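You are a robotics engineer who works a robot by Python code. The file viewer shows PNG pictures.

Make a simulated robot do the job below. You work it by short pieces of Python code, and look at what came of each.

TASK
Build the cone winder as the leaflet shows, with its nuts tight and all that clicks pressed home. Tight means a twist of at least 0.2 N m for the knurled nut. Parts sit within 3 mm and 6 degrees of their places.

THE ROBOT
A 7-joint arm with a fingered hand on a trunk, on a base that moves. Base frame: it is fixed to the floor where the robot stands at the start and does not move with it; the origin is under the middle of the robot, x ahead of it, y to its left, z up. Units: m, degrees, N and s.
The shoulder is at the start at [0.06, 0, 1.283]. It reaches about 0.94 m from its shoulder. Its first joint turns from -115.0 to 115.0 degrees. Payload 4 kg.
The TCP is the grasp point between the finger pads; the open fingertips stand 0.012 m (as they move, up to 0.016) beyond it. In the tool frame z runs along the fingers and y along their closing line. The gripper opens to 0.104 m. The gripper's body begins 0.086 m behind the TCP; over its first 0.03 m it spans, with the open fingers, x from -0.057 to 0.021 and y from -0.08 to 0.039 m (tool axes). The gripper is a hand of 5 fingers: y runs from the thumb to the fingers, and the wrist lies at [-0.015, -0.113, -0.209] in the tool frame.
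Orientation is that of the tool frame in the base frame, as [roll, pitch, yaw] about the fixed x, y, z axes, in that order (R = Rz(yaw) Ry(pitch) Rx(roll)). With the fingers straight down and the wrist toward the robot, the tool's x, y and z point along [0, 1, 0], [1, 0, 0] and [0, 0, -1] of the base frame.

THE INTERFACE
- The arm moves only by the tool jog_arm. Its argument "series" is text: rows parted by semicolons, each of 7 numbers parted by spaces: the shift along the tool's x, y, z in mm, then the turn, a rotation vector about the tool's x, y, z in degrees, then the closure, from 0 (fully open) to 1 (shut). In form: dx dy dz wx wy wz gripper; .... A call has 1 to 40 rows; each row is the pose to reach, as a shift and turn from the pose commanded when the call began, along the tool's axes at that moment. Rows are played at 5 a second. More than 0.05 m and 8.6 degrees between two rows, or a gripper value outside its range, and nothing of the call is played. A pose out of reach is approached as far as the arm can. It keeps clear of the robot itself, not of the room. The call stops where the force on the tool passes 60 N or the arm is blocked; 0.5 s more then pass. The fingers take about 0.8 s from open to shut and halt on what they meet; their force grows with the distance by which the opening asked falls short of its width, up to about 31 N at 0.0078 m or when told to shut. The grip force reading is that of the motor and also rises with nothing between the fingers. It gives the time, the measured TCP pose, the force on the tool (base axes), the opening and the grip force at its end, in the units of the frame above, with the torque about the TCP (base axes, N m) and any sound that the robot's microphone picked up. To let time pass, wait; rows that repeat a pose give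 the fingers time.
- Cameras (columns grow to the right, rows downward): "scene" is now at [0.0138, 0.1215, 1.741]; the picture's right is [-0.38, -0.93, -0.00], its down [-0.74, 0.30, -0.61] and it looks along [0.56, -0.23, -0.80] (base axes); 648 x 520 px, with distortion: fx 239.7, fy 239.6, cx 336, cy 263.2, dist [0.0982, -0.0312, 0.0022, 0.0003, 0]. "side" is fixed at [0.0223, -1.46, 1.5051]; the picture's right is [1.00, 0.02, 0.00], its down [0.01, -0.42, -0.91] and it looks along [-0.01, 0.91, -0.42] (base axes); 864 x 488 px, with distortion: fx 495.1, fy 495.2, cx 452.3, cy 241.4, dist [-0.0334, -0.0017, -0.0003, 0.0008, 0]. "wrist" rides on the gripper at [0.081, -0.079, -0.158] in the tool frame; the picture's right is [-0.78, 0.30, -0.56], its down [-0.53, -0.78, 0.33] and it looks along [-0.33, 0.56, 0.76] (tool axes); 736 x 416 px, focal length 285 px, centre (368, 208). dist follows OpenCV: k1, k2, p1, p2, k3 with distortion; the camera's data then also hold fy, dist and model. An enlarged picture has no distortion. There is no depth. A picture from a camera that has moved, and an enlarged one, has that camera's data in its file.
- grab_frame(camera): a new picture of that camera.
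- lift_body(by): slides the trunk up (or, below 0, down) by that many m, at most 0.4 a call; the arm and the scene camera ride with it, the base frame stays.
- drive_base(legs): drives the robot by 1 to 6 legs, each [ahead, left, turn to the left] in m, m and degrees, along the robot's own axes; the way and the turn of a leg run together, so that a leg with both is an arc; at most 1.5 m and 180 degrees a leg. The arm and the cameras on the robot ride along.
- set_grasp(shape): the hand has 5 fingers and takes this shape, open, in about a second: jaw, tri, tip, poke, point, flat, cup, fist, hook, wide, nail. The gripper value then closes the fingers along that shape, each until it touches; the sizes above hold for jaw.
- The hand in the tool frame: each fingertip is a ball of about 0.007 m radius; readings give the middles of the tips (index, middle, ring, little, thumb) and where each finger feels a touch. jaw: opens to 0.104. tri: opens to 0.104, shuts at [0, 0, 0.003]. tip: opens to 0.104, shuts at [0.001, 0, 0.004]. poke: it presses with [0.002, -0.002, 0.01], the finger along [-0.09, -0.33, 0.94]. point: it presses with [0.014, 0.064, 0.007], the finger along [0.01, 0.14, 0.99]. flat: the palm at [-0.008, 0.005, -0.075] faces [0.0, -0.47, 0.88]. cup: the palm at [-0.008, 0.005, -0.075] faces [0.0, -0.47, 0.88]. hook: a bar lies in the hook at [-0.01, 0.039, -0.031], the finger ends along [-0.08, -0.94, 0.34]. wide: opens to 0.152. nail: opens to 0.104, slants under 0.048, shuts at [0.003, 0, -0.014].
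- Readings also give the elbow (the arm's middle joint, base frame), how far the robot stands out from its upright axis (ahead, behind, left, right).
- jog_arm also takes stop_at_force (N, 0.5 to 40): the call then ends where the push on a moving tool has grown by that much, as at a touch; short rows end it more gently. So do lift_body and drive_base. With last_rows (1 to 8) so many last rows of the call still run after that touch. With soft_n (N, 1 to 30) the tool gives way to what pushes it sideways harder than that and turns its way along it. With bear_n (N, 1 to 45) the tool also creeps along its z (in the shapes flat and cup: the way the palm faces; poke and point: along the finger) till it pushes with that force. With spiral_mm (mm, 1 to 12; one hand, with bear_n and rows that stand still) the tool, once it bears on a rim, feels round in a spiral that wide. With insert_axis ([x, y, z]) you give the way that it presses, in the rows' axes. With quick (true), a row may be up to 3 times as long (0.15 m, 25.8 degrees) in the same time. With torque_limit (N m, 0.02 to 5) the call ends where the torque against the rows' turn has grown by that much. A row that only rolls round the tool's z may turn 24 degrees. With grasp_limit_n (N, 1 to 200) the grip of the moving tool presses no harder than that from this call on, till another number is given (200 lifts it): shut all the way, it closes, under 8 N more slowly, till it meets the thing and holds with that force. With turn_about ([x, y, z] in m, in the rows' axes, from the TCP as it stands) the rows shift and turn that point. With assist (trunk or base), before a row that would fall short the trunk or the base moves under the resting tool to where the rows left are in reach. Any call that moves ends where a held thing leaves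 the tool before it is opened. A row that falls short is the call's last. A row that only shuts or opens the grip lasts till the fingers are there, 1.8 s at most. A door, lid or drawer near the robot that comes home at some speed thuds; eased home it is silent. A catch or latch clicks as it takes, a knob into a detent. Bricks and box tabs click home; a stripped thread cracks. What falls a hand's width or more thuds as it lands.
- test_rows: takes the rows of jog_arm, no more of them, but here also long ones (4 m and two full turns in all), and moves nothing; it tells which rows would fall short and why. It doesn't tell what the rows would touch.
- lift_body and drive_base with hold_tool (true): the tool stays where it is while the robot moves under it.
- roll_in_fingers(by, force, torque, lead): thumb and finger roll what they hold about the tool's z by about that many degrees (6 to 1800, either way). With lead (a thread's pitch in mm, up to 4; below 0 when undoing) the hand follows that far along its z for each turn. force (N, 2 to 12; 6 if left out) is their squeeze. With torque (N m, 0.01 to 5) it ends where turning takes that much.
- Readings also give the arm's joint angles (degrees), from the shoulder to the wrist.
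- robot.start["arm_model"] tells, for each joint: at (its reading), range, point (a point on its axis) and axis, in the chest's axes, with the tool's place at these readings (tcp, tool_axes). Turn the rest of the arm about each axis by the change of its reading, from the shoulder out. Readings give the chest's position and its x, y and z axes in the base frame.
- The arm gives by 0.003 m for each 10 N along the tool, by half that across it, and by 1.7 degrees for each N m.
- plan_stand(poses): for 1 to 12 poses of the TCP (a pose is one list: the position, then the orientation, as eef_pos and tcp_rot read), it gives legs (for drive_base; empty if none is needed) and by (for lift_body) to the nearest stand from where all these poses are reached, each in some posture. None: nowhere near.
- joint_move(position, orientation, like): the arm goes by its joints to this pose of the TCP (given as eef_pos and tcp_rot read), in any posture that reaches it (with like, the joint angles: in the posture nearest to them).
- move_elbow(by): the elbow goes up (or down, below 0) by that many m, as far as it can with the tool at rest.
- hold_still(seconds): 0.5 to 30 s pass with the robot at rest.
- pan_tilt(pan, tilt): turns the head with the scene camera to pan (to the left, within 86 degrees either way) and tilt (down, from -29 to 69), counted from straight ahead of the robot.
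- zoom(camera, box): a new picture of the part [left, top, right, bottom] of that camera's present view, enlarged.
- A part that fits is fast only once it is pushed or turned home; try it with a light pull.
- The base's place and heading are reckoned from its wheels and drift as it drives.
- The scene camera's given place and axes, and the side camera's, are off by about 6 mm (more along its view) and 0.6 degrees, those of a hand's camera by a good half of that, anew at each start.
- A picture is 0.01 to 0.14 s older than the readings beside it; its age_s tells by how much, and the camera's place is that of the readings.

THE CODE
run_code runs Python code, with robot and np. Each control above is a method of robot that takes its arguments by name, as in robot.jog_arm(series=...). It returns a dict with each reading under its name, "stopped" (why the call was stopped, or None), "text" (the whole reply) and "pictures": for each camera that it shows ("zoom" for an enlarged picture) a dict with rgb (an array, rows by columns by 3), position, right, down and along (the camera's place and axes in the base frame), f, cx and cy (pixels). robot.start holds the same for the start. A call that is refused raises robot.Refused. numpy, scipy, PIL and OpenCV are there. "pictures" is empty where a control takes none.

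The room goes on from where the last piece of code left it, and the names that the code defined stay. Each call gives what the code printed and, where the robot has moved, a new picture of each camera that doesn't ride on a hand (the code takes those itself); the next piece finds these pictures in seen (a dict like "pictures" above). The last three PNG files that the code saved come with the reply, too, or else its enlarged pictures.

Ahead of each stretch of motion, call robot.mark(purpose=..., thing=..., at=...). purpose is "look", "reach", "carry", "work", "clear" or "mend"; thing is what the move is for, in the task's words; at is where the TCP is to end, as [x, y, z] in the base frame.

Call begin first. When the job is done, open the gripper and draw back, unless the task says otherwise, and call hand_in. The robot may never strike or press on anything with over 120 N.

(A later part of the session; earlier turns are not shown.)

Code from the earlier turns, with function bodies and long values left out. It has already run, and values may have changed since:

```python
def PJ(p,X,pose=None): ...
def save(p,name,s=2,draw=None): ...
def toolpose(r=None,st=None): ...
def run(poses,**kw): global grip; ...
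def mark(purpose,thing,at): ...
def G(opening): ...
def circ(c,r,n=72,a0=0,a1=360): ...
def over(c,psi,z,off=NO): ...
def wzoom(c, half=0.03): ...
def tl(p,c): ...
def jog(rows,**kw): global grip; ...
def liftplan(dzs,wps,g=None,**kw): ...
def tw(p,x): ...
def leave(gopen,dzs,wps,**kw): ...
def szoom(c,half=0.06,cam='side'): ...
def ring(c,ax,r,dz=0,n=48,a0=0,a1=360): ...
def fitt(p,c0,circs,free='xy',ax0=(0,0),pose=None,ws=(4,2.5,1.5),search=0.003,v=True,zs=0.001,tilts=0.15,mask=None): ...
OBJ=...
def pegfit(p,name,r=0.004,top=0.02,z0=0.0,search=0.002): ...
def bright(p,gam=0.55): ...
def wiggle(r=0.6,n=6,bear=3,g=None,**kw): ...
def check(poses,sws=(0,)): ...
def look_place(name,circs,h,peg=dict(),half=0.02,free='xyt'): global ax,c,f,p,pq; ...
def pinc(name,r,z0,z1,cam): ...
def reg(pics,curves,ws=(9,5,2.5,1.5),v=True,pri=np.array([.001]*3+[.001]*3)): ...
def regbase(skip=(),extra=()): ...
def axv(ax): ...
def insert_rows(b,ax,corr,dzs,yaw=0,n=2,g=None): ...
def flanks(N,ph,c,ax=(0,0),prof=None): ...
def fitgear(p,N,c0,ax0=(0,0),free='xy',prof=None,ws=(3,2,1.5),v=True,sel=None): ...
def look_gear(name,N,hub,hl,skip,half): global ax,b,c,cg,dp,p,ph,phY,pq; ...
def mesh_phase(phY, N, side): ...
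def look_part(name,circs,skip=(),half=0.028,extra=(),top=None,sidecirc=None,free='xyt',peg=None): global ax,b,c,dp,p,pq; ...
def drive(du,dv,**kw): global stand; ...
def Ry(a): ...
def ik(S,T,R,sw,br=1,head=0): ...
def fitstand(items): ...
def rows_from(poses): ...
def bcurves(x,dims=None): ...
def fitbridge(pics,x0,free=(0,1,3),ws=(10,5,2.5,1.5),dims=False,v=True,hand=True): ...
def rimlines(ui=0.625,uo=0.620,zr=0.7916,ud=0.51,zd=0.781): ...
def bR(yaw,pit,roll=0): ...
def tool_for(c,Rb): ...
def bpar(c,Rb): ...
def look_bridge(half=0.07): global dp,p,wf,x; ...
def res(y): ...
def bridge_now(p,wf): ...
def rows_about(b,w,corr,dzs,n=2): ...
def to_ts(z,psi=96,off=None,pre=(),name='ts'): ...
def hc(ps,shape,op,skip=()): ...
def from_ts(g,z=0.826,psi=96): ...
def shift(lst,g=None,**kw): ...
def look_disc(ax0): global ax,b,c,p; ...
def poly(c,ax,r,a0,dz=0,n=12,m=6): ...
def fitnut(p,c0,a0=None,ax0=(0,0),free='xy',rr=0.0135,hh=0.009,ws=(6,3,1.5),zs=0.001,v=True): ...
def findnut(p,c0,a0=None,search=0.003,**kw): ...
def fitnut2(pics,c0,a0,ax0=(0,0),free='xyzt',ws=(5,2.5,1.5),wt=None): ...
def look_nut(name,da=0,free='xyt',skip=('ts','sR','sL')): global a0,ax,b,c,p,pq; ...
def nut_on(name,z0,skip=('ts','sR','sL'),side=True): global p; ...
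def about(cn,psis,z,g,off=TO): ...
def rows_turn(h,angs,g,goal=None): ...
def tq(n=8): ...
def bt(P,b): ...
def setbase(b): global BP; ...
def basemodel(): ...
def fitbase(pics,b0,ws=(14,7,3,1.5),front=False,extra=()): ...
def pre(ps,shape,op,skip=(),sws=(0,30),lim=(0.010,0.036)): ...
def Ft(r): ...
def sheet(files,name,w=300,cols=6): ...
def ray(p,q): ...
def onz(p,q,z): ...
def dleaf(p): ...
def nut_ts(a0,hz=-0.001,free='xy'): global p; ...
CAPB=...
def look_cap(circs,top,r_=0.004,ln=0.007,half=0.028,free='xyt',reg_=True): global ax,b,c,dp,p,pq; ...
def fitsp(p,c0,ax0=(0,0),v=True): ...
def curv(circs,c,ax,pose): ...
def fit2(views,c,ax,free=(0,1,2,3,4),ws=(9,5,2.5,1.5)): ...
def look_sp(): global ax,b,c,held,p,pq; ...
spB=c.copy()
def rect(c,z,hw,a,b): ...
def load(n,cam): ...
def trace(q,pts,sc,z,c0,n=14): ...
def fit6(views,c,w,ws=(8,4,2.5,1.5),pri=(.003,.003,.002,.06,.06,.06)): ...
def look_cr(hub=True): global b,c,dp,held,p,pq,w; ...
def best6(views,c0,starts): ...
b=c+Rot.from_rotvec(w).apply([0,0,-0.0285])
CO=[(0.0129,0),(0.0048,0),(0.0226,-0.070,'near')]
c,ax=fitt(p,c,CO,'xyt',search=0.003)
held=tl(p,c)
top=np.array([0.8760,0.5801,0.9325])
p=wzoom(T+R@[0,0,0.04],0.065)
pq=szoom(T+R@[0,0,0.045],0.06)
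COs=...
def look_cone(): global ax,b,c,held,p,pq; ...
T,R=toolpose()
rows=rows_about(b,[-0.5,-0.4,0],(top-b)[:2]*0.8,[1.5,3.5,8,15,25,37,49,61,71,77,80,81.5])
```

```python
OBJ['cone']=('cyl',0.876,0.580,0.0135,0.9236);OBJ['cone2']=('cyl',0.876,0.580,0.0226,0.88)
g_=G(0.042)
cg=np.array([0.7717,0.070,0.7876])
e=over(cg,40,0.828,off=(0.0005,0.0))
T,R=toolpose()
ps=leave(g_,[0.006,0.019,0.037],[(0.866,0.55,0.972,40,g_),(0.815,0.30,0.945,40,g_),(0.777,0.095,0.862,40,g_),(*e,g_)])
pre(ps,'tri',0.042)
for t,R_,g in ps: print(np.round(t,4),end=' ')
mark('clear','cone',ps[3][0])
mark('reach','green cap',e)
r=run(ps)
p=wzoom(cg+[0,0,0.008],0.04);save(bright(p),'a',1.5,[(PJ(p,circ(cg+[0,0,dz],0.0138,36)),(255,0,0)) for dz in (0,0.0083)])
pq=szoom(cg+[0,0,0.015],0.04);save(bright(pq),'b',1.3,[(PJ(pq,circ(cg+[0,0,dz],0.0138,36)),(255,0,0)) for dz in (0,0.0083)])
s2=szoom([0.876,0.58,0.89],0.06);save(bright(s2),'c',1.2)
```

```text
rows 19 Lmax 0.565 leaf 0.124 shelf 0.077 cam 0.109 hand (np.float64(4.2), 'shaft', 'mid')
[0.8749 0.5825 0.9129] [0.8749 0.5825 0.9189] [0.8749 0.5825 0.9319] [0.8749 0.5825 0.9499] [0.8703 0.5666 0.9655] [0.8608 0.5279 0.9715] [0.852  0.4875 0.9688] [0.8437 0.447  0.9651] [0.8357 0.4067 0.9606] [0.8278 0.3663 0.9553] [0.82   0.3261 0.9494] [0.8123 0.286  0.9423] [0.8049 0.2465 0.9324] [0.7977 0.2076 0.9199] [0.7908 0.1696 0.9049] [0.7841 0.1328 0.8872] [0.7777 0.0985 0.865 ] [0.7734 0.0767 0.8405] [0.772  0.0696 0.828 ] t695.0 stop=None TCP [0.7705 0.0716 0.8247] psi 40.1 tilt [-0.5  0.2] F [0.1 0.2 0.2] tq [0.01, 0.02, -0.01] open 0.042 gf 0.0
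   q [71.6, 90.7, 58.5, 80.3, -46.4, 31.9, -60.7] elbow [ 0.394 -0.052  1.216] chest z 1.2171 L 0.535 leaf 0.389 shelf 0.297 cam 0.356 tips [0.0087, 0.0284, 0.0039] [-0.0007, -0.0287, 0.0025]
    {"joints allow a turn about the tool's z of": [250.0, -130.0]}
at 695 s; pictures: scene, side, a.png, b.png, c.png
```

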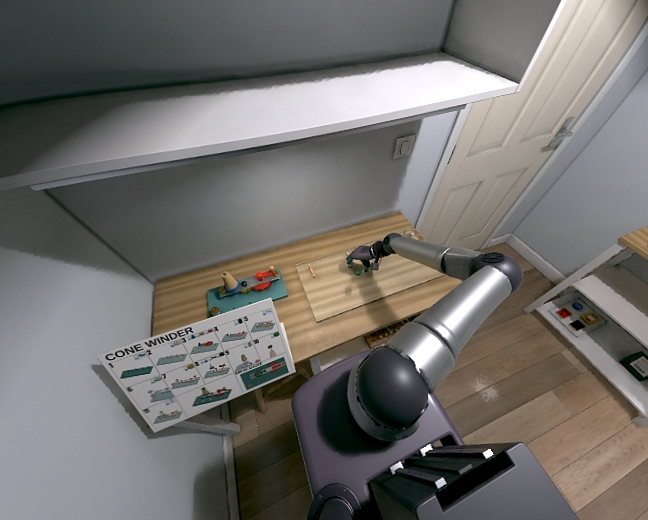

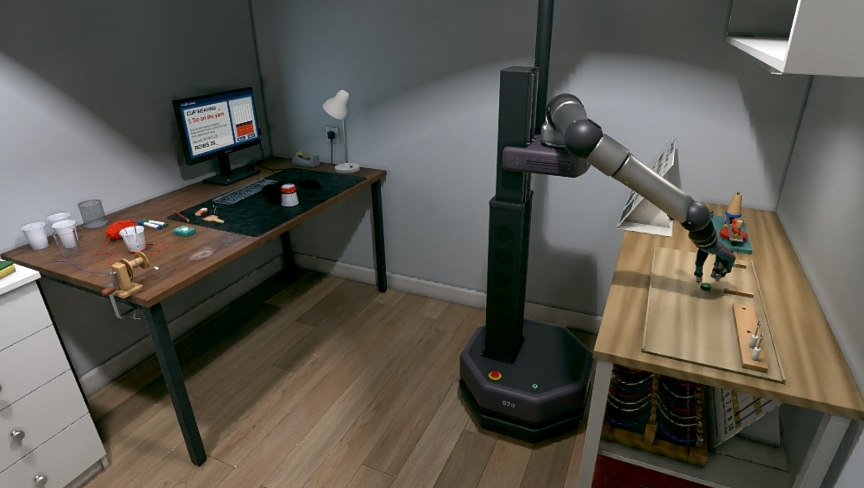

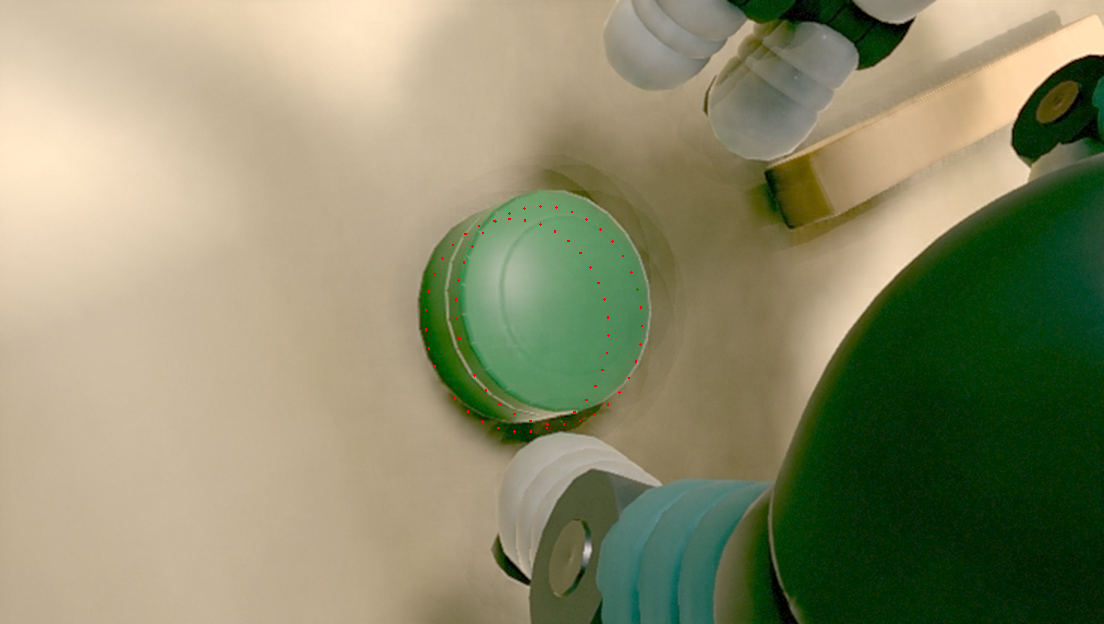

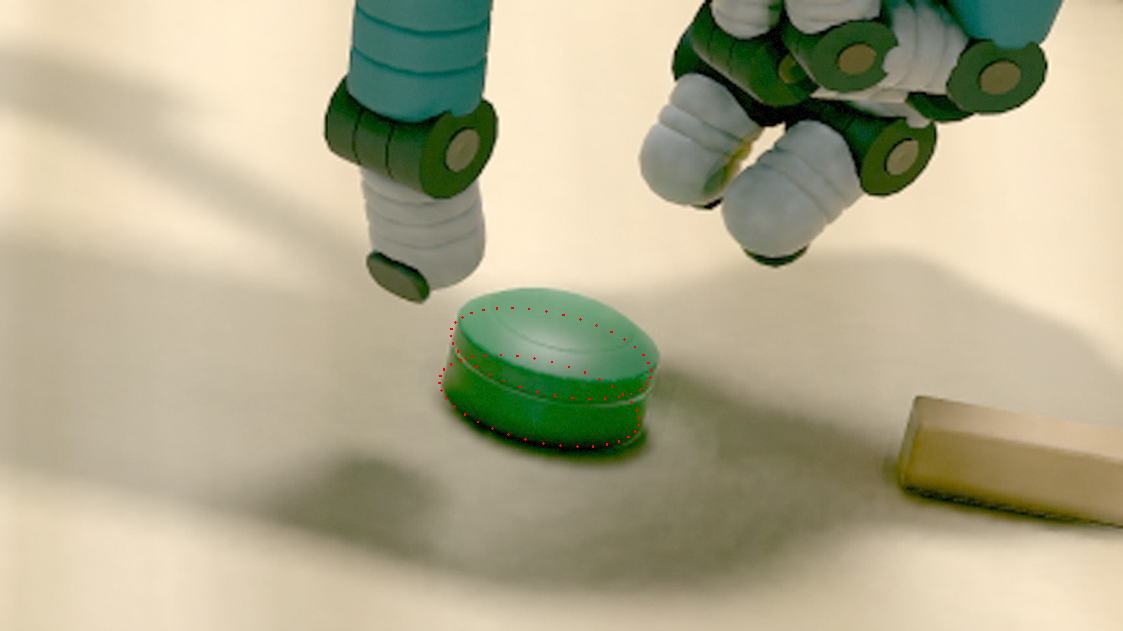

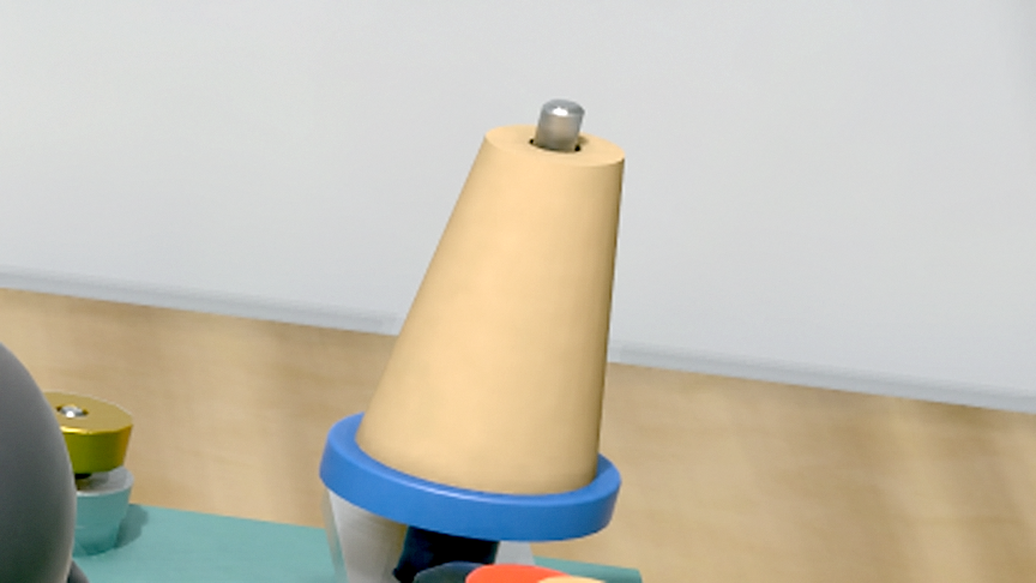

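```python
print(CAPB)
CAPG=[(0.0138,0,'near'),(0.0138,0.0083,'near'),(0.0138,0.012)]
p.pop('draw',None)
c,ax=fitt(p,cg,CAPG,'xyr')
p.pop('draw',None)
c,ax=fitt(p,c,CAPG,'xyz',search=0.001)
print(tl(p,c))
save(bright(p),'a',1.5,p['draw'])
c2,ax2=fit2([(pq,CAPG)],c,ax,free=(0,2));save(bright(pq),'b',1.3,pq['draw'])
```

```text
[(0.011, 0.0003, 'near'), (0.011, 0.008, 'near'), (0.0106, 0.0115), (0.011, 0.001, 0.011, 'side+'), (0.011, 0.001, 0.011, 'side-')]
fit [0.7713 0.0716 0.7876] tilt [0. 0.] r [0.0138 0.0137 0.0139] n 89 inl 78 moved [-0.37  1.62  0.  ]
fit [0.7709 0.0717 0.7884] tilt [0. 0.] r [0.0138 0.0138 0.0138] n 86 inl 75 moved [-0.38  0.06  0.77]
[-0.0005 -0.0001  0.0367]
fit2 [0.7722 0.0717 0.7864] tilt [0. 0.] inl 61 72
at 695 s; pictures: a.png, b.png
```

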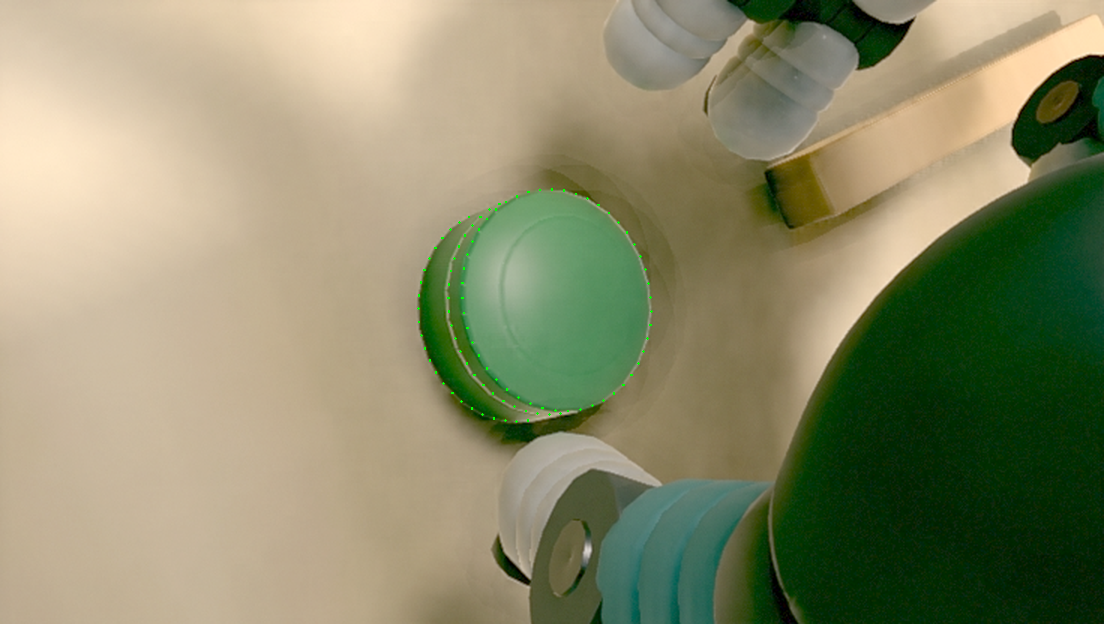

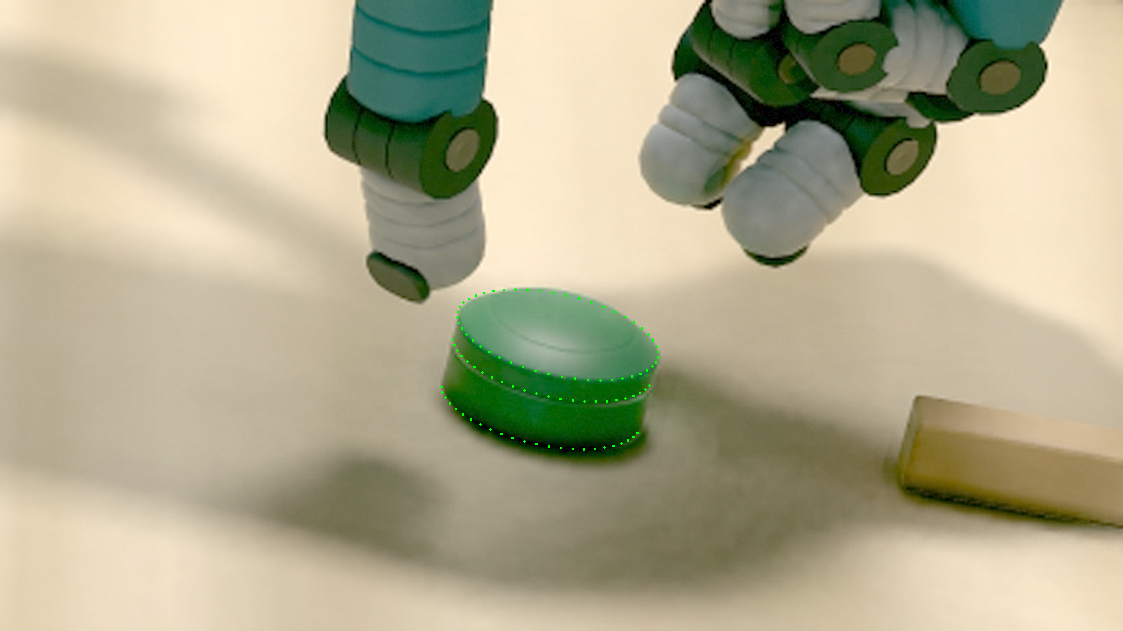

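```python
T,R=toolpose();cg=c.copy()
d=R@(tl(p,c)-np.array([0.0003,0,0.0128]))
mark('reach','green cap',T+d)
r=shift([(d[0]*1e3*s,d[1]*1e3*s,-d[2]*1e3*k) for s,k in ((0.6,0.25),(1,0.6),(1,0.88),(1,1))],stop_at_force=3)
p=wzoom(cg+[0,0,0.008],0.035)
c,ax=fitt(p,cg,CAPG,'xyz');print(tl(p,c))
save(bright(p),'a',1.3,p['draw'])
pq=szoom(cg+[0,0,0.01],0.03);save(bright(pq),'b',1.2)
```

```text
t696.5 stop=None TCP [0.7711 0.0703 0.8006] psi 40.1 tilt [-0.5  0.4] F [-0.  -0.2 -0.6] tq [0.0, 0.02, -0.01] open 0.042 gf 0.1
   q [71.0, 95.4, 58.5, 76.7, -48.4, 31.9, -62.5] elbow [ 0.399 -0.052  1.196] chest z 1.2276 L 0.549 leaf 0.394 shelf 0.315 cam 0.359 tips [0.0087, 0.0284, 0.0039] [-0.0007, -0.0287, 0.0025]
    {"joints allow a turn about the tool's z of": [100.0, -130.0]}
fit [0.7696 0.0711 0.7882] tilt [0. 0.] r [0.0138 0.0138 0.0138] n 90 inl 76 moved [-1.34 -0.55 -0.2 ]
[ 0.0019 -0.0004  0.013 ]
at 696 s; pictures: scene, side, a.png, b.png
```

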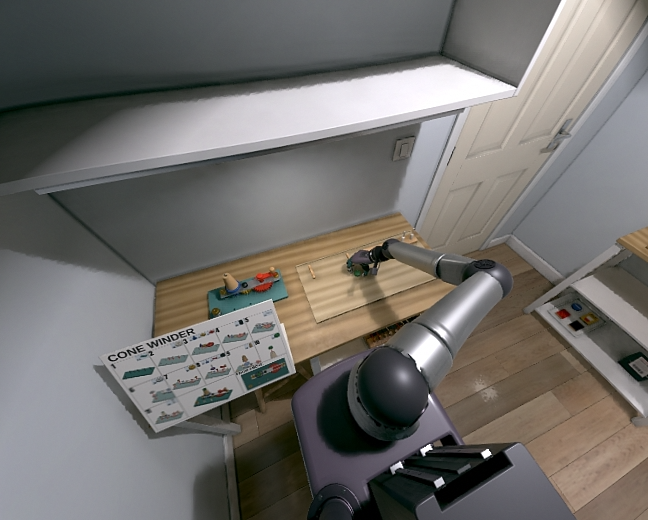

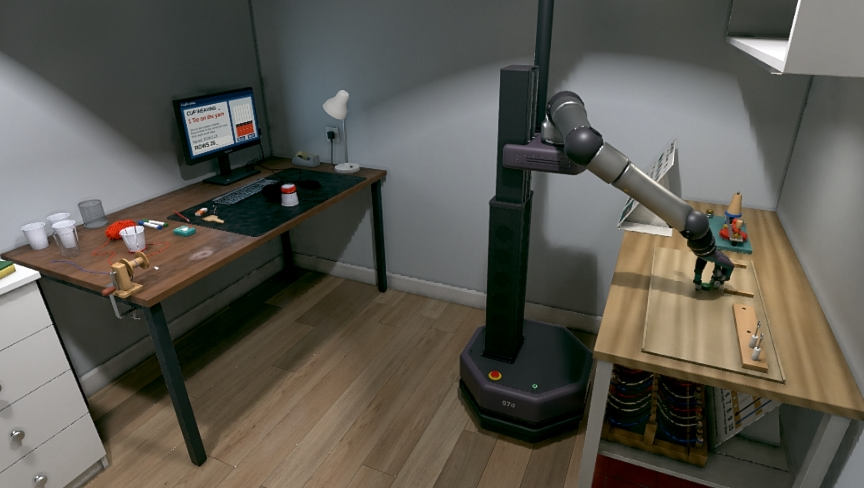

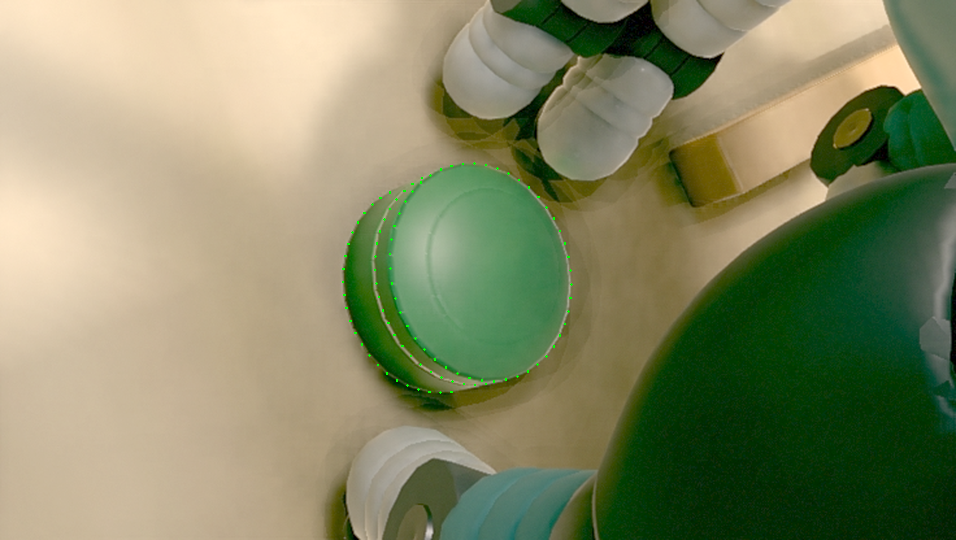

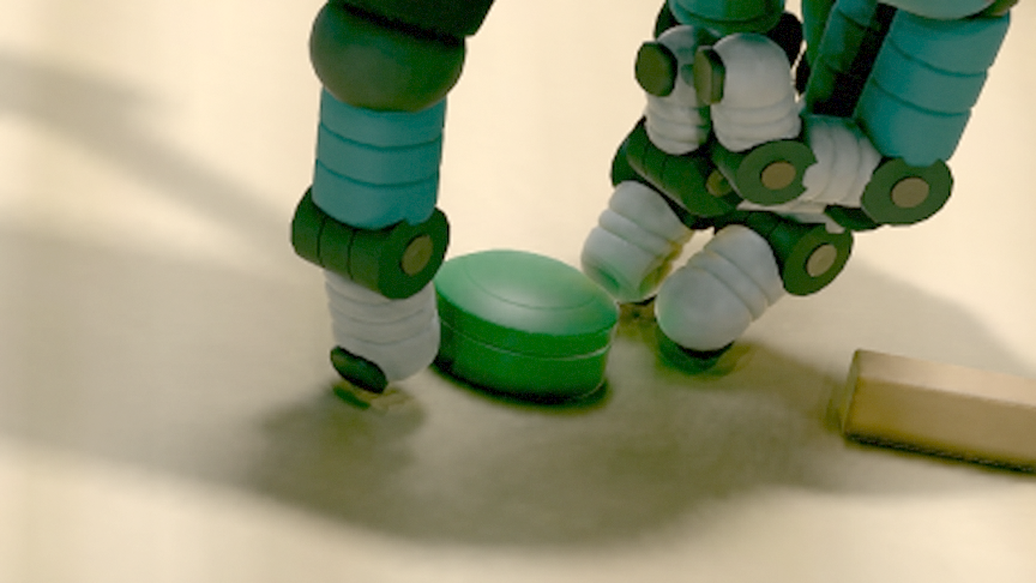

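```python
r=jog([np.r_[1.2,-0.2,0,0,0,0,G(0.036)],np.r_[1.2,-0.2,0,0,0,0,1]],grasp_limit_n=7.5)
p=wzoom(cg+[0,0,0.008],0.035)
c,ax=fitt(p,cg,CAPG,'xyzt');held=tl(p,c);print(held)
save(bright(p),'a',1.3,p['draw'])
pq=szoom(cg+[0,0,0.01],0.03);save(bright(pq),'b',1.2)
```

```text
t698.0 stop=None TCP [0.7716 0.0711 0.8018] psi 40.1 tilt [-0.5  0.3] F [0.  0.4 0. ] tq [-0.02, -0.01, -0.02] open 0.0213 gf 5.4
   q [71.1, 95.3, 58.4, 77.0, -48.5, 31.7, -62.4] elbow [ 0.397 -0.051  1.195] chest z 1.2276 L 0.548 leaf 0.393 shelf 0.315 cam 0.358 tips [0.0088, 0.0148, 0.0041] [0.0, -0.0201, 0.0031]
    {'touch': [[0.0058, 0.0109, 0.0043], [-0.0062, 0.0106, 0.0042], None, None, [-0.0005, -0.0163, 0.0031]], "joints allow a turn about the tool's z of": [100.0, -120.0]}
fit [0.7694 0.0687 0.7869] tilt [-0.3  0.6] r [0.0138 0.0138 0.0138] n 76 inl 61 moved [-1.55 -2.97 -1.46]
[ 0.0005 -0.0022  0.0132]
at 698 s; pictures: scene, side, a.png, b.png
```

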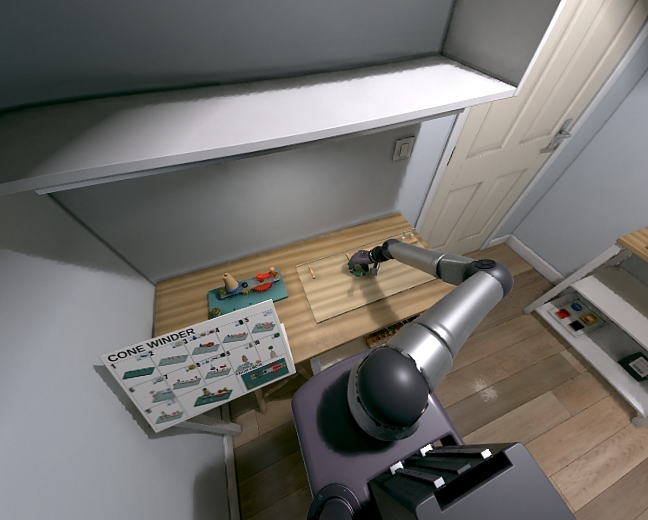

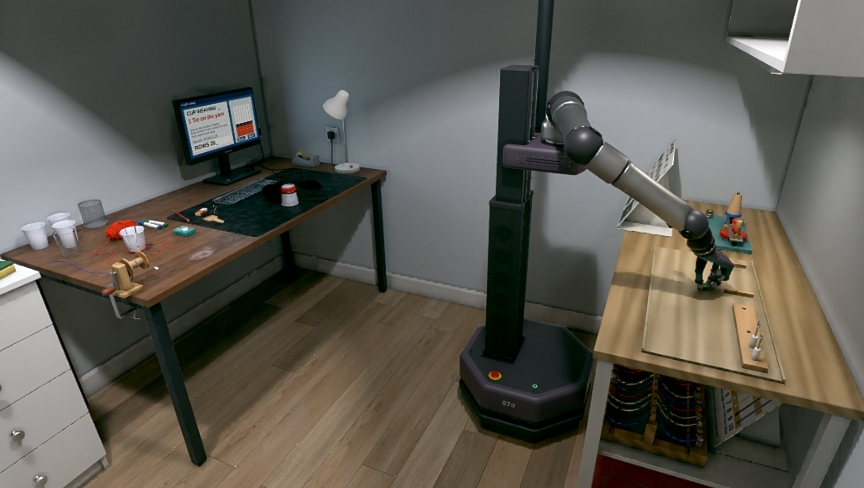

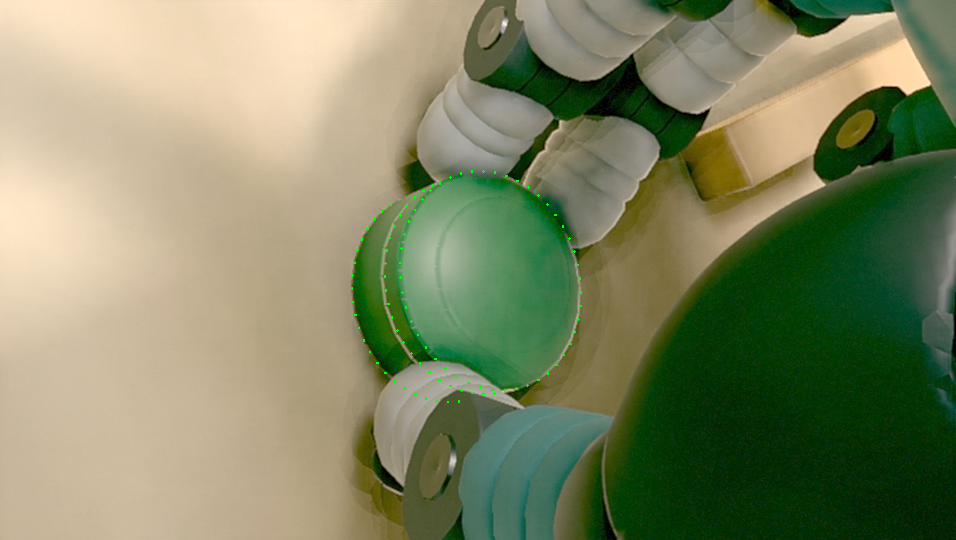

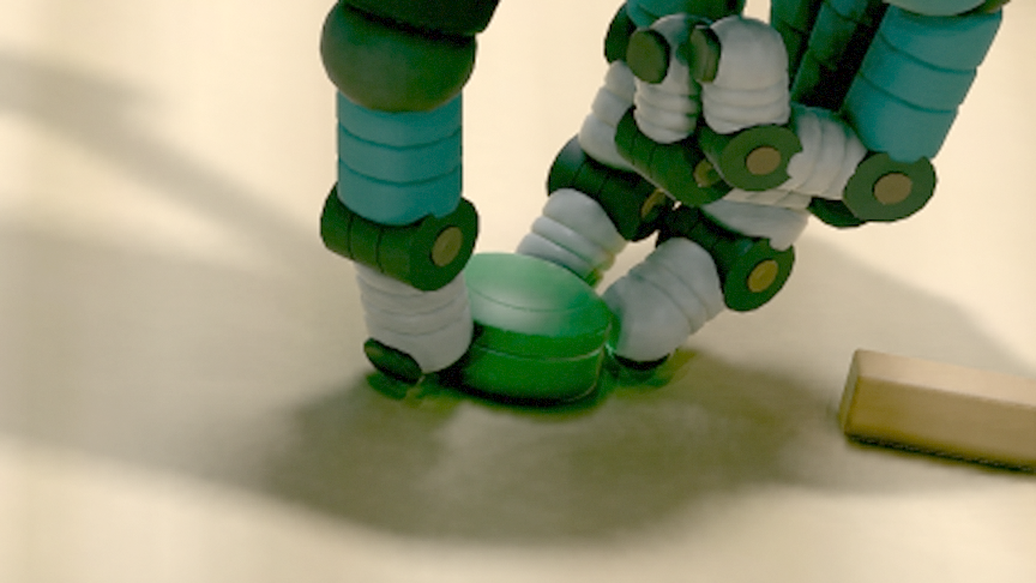

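```python
OBJ.pop('green',None)
e=over(top,40,0.9525,off=held[:2])
ps=liftplan([0.003,0.010,0.024],[(0.778,0.10,0.87,40,1),(0.822,0.33,0.955,40,1),(0.868,0.553,0.965,40,1),(*e,1)],step=0.04)
pre(ps,'tri',0.022)
mark('carry','green cap',e)
r=run(ps)
def look_g():
    global p,pq,c,ax,b,held
    T,R=toolpose();dp=regbase(('ts','sR','sL'))
    p=wzoom(T+R@held,0.03);p['dp']=dp
    c,ax=fitt(p,tw(p,held),CAPG,'xyzt',zs=0.0005);held=tl(p,c);b=c;print('held',held,'err mm',(b-top)*1e3)
    save(bright(p),'a',1.4,p['draw']+[(PJ(p,circ([*top[:2],0.9236],0.0129,36)),(255,0,0))])
    pq=szoom(b,0.022)
    save(bright(pq),'b',1.3,[(PJ(pq,ring(c,ax,0.0138,dz)),(0,255,0)) for dz in (0,0.012)]+[(PJ(pq,circ(top-[0,0,dz],0.004,24)),(255,0,0)) for dz in (0.001,0.009)]+[(PJ(pq,circ([*top[:2],0.9236],0.0129,36)),(255,0,0))])
look_g()
```

```text
rows 19 Lmax 0.564 leaf 0.135 shelf 0.075 cam 0.110 hand (np.float64(13.2), 'shaft', 'thumb')
t703.4 stop=None TCP [0.8781 0.5815 0.9497] psi 40.0 tilt [ 0.4 -0.1] F [-0.1  0.3 -0.5] tq [-0.02, 0.0, -0.01] open 0.0187 gf 7.4
   q [-6.5, 64.1, 27.9, 72.7, -37.5, 14.3, 5.9] elbow [0.594 0.314 1.378] chest z 1.2271 L 0.566 leaf 0.153 shelf 0.081 cam 0.132 tips [0.0087, 0.0135, 0.0041] [0.0, -0.0201, 0.0031]
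    {'touch': [[0.0072, 0.0104, 0.0044], [-0.0075, 0.0117, 0.0031], None, None, [0.0002, -0.0164, 0.0038]], "joints allow a turn about the tool's z of": [120.0, -80.0]}
reg dp [0.41 1.81 1.26] [-0.004  0.025  0.002] n 121 inl 112 med 0.26
fit [0.8774 0.5774 0.9349] tilt [-2.6 -1.3] r [0.0138 0.0138 0.0138] n 78 inl 65 moved [ 0.39 -0.44 -0.85]
held [-0.0001 -0.0022  0.014 ] err mm [ 1.4011 -2.7132  2.4392]
at 703 s; pictures: scene, side, a.png, b.png
```

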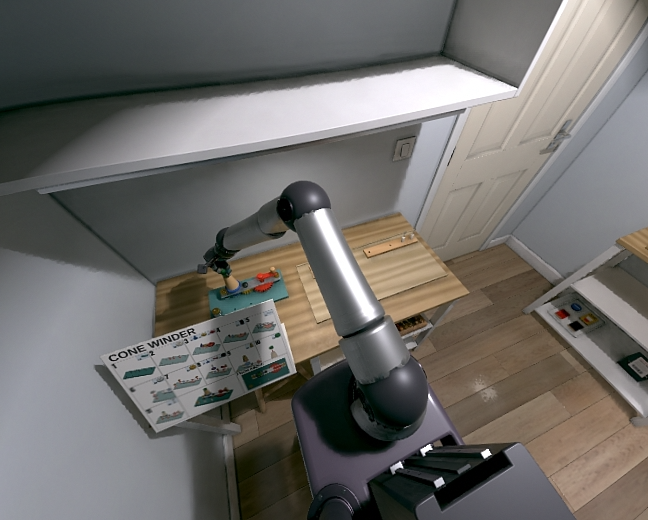

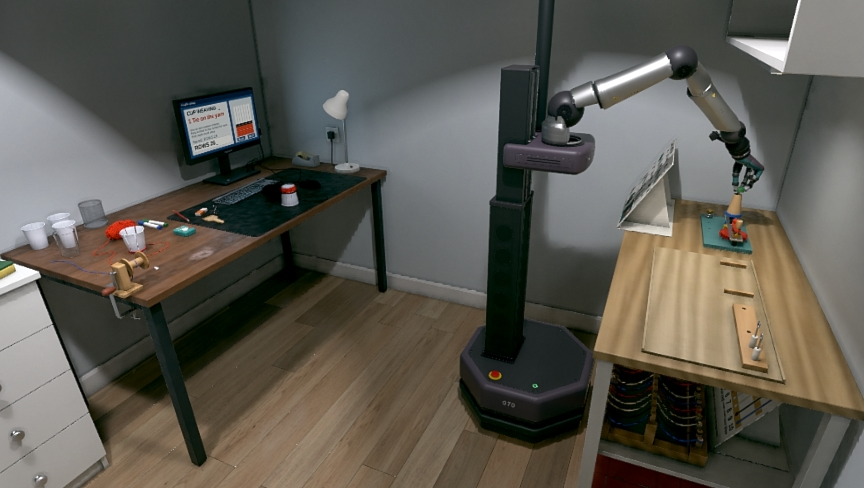

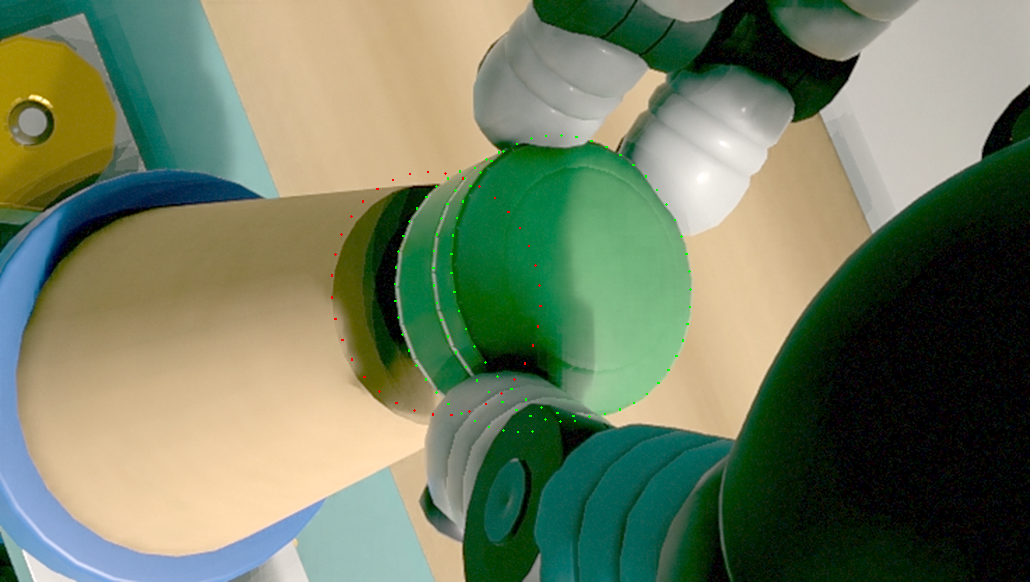

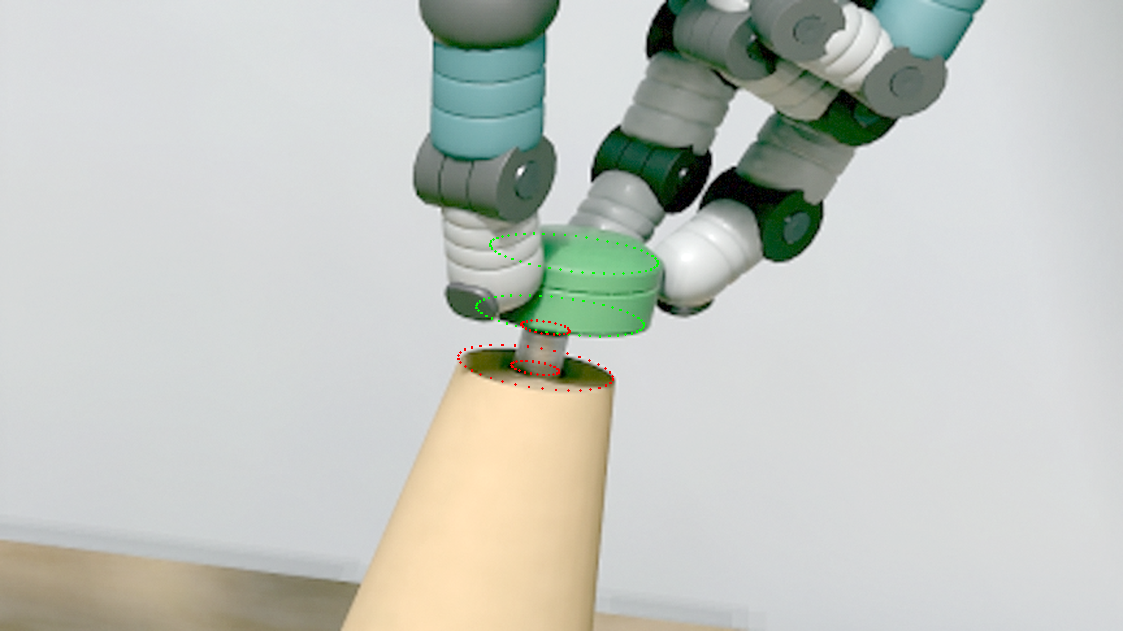

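```python
CAPGs=[(0.0138,0,'near'),(0.0138,0.0083,'near'),(0.0138,0.012,'near'),(0.0138,0.001,0.011,'side+')]
def shaft_side(pq):
    cs,_=fit2([(pq,[(0.004,-0.008,-0.003,'side+'),(0.004,-0.008,-0.003,'side-')])],top.copy(),np.zeros(2),free=(0,),ws=(6,3,1.5));d=list(pq['draw'])
    ck,_=fit2([(pq,[(0.0129,0,'near'),(0.0131,-0.0015,-0.03,0.01706,'side+'),(0.0131,-0.0015,-0.03,0.01706,'side-')])],np.array([*top[:2],0.9236]),np.zeros(2),free=(0,2),ws=(6,3,1.5));d+=pq['draw']
    return cs,ck,d
cs,ck,dd=shaft_side(pq)
cs_,axs=fit2([(pq,CAPGs)],c,ax,free=(0,2,3,4));dd+=pq['draw']
save(bright(pq),'b',1.3,dd)
ckw,_=fit2([(p,[(0.0129,0,'near'),(0.0131,-0.0015,-0.06,0.0212,'side+'),(0.0131,-0.0015,-0.06,0.0212,'side-'),(0.0226,-0.070,'near')])],np.array([*top[:2],0.9236]),np.zeros(2),free=(0,1,3,4));d2=list(p['draw'])
cw,axw=fit2([(p,CAPG)],c,ax,ws=(3,2,1.5));d2+=p['draw']
save(bright(p),'a',1.4,d2)
print('side: cap-shaft u',(cs_[0]-cs[0])*1e3,'cap-cone u',(cs_[0]-ck[0])*1e3,'z over cone',(cs_[2]-ck[2])*1e3,'wrist cap-cone',(cw-ckw)*1e3)
```

```text
fit2 [0.8762 0.5801 0.9325] tilt [0. 0.] inl 32 32
fit2 [0.8763 0.5801 0.9232] tilt [0. 0.] inl 52 55
fit2 [0.8784 0.5774 0.9361] tilt [ 2.7 -0.4] inl 62 79
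fit2 [0.8756 0.579  0.9236] tilt [-0.1  0. ] inl 52 53
fit2 [0.8774 0.5774 0.935 ] tilt [-2.8 -1.2] inl 69 84
side: cap-shaft u 2.2022767038406554 cap-cone u 2.0620957598644907 z over cone 12.800540075483147 wrist cap-cone [ 1.7655 -1.6191 11.3744]
at 703 s; pictures: b.png, a.png
```

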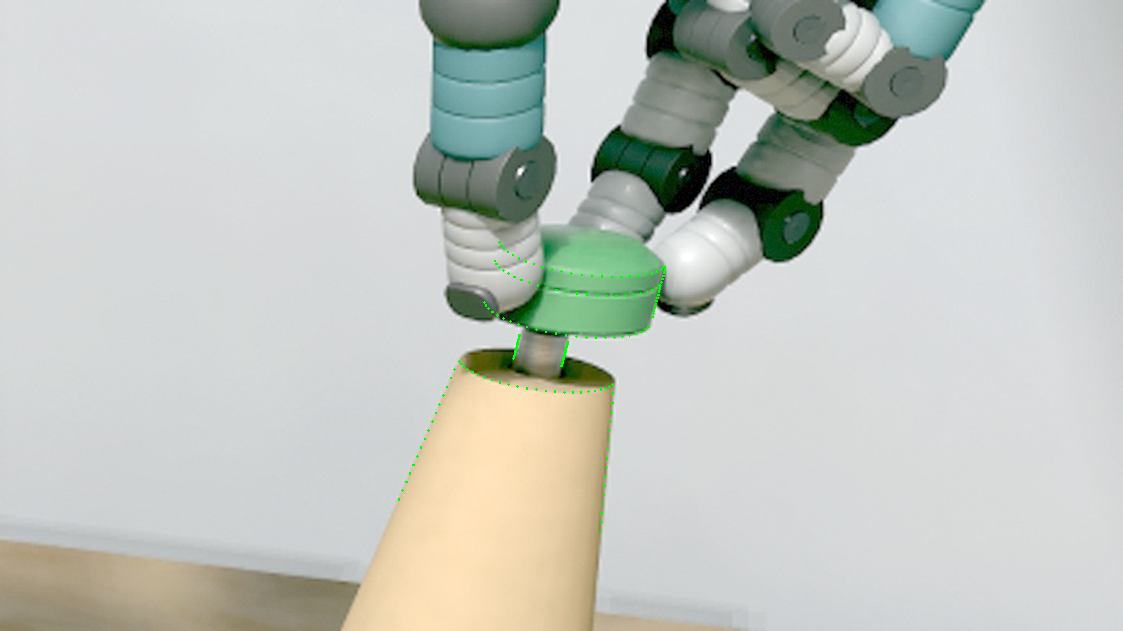

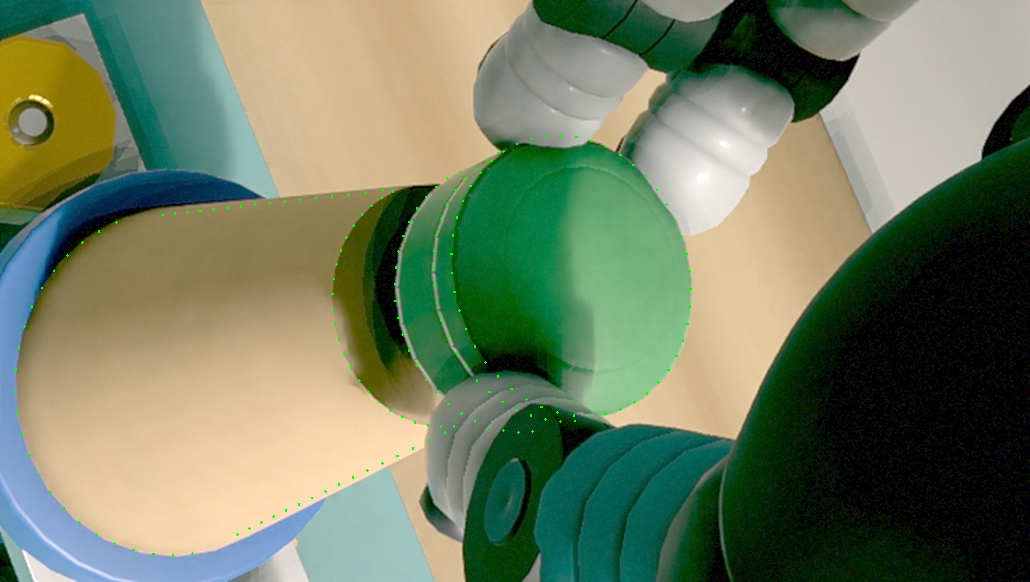

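```python
T,R=toolpose()
mark('carry','green cap',T+[-0.002,0.0022,-0.001])
r=jog(rows_about(b,[0.7,0.6,0],[-0.0020,0.0022],[0.5,1.0]),stop_at_force=3)
def look_g2():
    look_g()
    cs,ck,dd=shaft_side(pq)
    cs_,axs=fit2([(pq,CAPGs)],c,ax*0,free=(0,2,4));dd+=pq['draw']
    save(bright(pq),'b',1.3,dd)
    ckw,_=fit2([(p,[(0.0129,0,'near'),(0.0131,-0.0015,-0.06,0.0212,'side+'),(0.0131,-0.0015,-0.06,0.0212,'side-'),(0.0226,-0.070,'near')])],np.array([*top[:2],0.9236]),np.zeros(2),free=(0,1,3,4));d2=list(p['draw'])
    cw,axw=fit2([(p,CAPG)],c,ax,ws=(3,2,1.5));d2+=p['draw']
    save(bright(p),'a',1.4,d2)
    print('side: cap-shaft u',(cs_[0]-cs[0])*1e3,'cap-cone u',(cs_[0]-ck[0])*1e3,'z over cone',(cs_[2]-ck[2])*1e3,'wrist cap-cone',(cw-ckw)*1e3)
look_g2()
```

```text
t704.1 stop=None TCP [0.8766 0.582  0.9487] psi 40.0 tilt [0.2 0.6] F [0.  0.  0.3] tq [-0.02, -0.02, 0.03] open 0.0197 gf 7.7
   q [-6.1, 64.4, 28.6, 72.8, -37.3, 14.2, 5.6] elbow [0.598 0.313 1.381] chest z 1.2271 L 0.565 leaf 0.151 shelf 0.079 cam 0.131 tips [0.0087, 0.0135, 0.0041] [0.0, -0.0201, 0.0031]
    {'touch': [[0.007, 0.0093, 0.0044], [-0.0074, 0.0105, 0.0042], None, None, [0.0, -0.0161, 0.0024]], "joints allow a turn about the tool's z of": [120.0, -70.0]}
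reg dp [1.9  1.13 0.3 ] [-0.004  0.025 -0.045] n 119 inl 110 med 0.24
fit [0.8761 0.5784 0.9339] tilt [-1.8 -0.5] r [0.0138 0.0138 0.0138] n 80 inl 68 moved [ 0.03 -0.1   0.14]
held [-0.0002 -0.0022  0.0139] err mm [ 0.1127 -1.689   1.4187]
fit2 [0.8761 0.5801 0.9325] tilt [0. 0.] inl 31 33
fit2 [0.8763 0.5801 0.9232] tilt [0. 0.] inl 53 55
fit2 [0.8774 0.5784 0.9343] tilt [-0. -1.] inl 55 78
fit2 [0.8757 0.5787 0.9236] tilt [0.1 0. ] inl 49 52
fit2 [0.8761 0.5784 0.934 ] tilt [-1.9 -0.5] inl 69 85
side: cap-shaft u 1.2447232214645165 cap-cone u 1.0579552731713182 z over cone 11.050691120692125 wrist cap-cone [ 0.4167 -0.2821 10.3798]
at 704 s; pictures: scene, side, b.png, a.png
```

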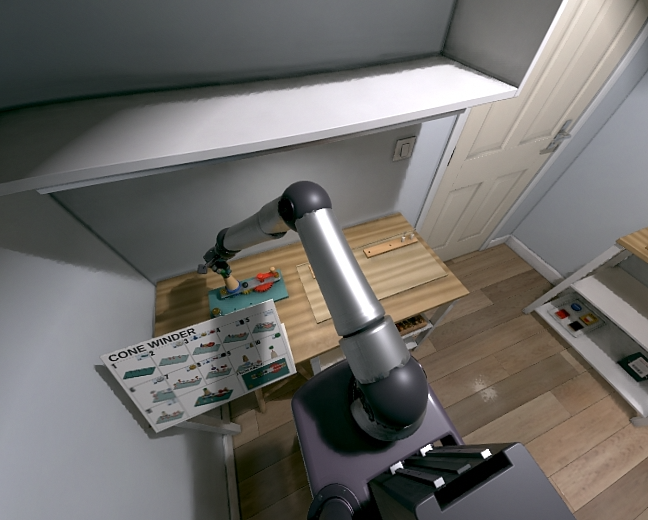

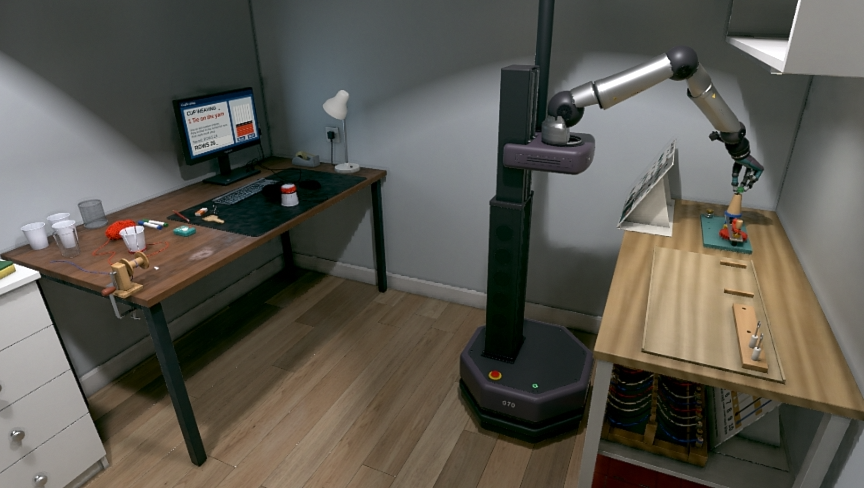

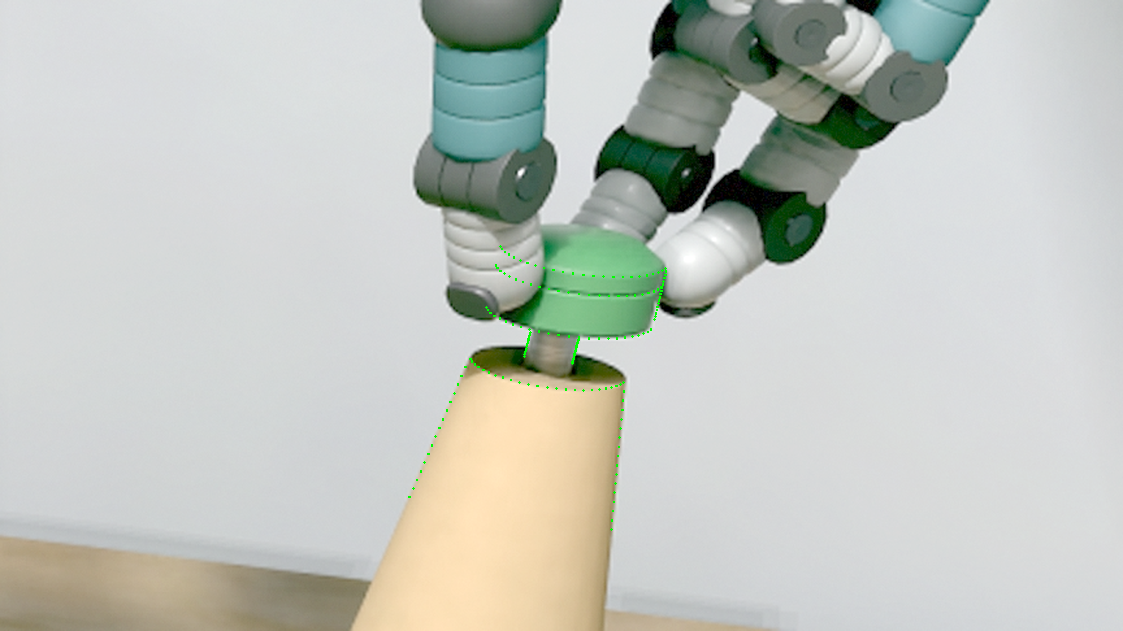

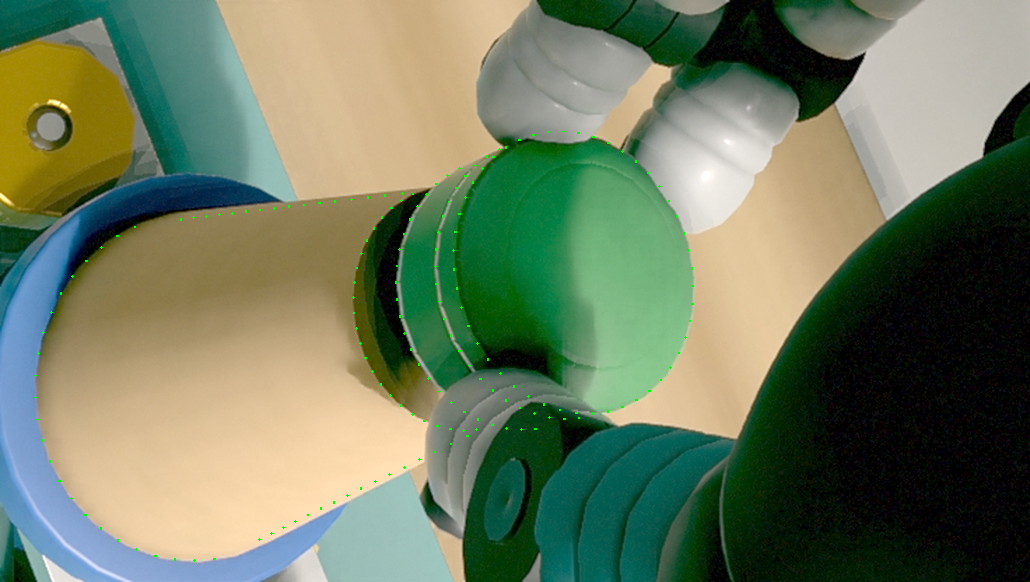

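```python
T,R=toolpose()
mark('work','green cap',T+[-0.0007,0.0009,-0.011])
r=shift([(-0.7,0.9,0.7),(-0.7,0.9,2.2),(-0.7,0.9,4.5),(-0.7,0.9,7),(-0.7,0.9,9.5),(-0.7,0.9,11.5),(-0.7,0.9,13)],stop_at_force=5)
look_g2()
```

```text
t706.0 stop=None TCP [0.8767 0.5842 0.9393] psi 40.0 tilt [0.1 0.5] F [ 0.1 -0.3  4.9] tq [0.05, 0.01, 0.0] open 0.0197 gf 7.1
   q [-6.7, 65.6, 27.7, 72.2, -37.4, 13.1, 5.8] elbow [0.6   0.315 1.372] chest z 1.2286 L 0.568 leaf 0.145 shelf 0.083 cam 0.126 tips [0.0087, 0.0135, 0.0041] [0.0, -0.0201, 0.0031]
    {'touch': [[0.0068, 0.0099, 0.0044], [-0.0066, 0.0098, 0.0042], None, None, [0.0003, -0.0164, 0.0034]], "joints allow a turn about the tool's z of": [110.0, -70.0]}
reg dp [1.09 0.33 0.83] [ 0.005  0.019 -0.022] n 114 inl 105 med 0.21
fit [0.8774 0.5801 0.9226] tilt [-0.1 -1.7] r [0.0138 0.0138 0.0138] n 78 inl 65 moved [ 1.47 -0.11 -1.11]
held [-0.0013 -0.0012  0.015 ] err mm [ 1.424  -0.0098 -9.9058]
fit2 [0.8761 0.5801 0.9325] tilt [0. 0.] inl 18 19
fit2 [0.8765 0.5801 0.9234] tilt [0. 0.] inl 49 54
fit2 [0.8769 0.5801 0.9239] tilt [-0.  -1.1] inl 55 79
fit2 [0.8758 0.5804 0.9236] tilt [-1.2  0.1] inl 45 52
fit2 [0.8775 0.5801 0.9225] tilt [-0.1 -1.6] inl 68 78
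side: cap-shaft u 0.7563968342541028 cap-cone u 0.31689503479648273 z over cone 0.557976383596337 wrist cap-cone [ 1.6782 -0.3034 -1.0796]
at 706 s; pictures: scene, side, b.png, a.png
```

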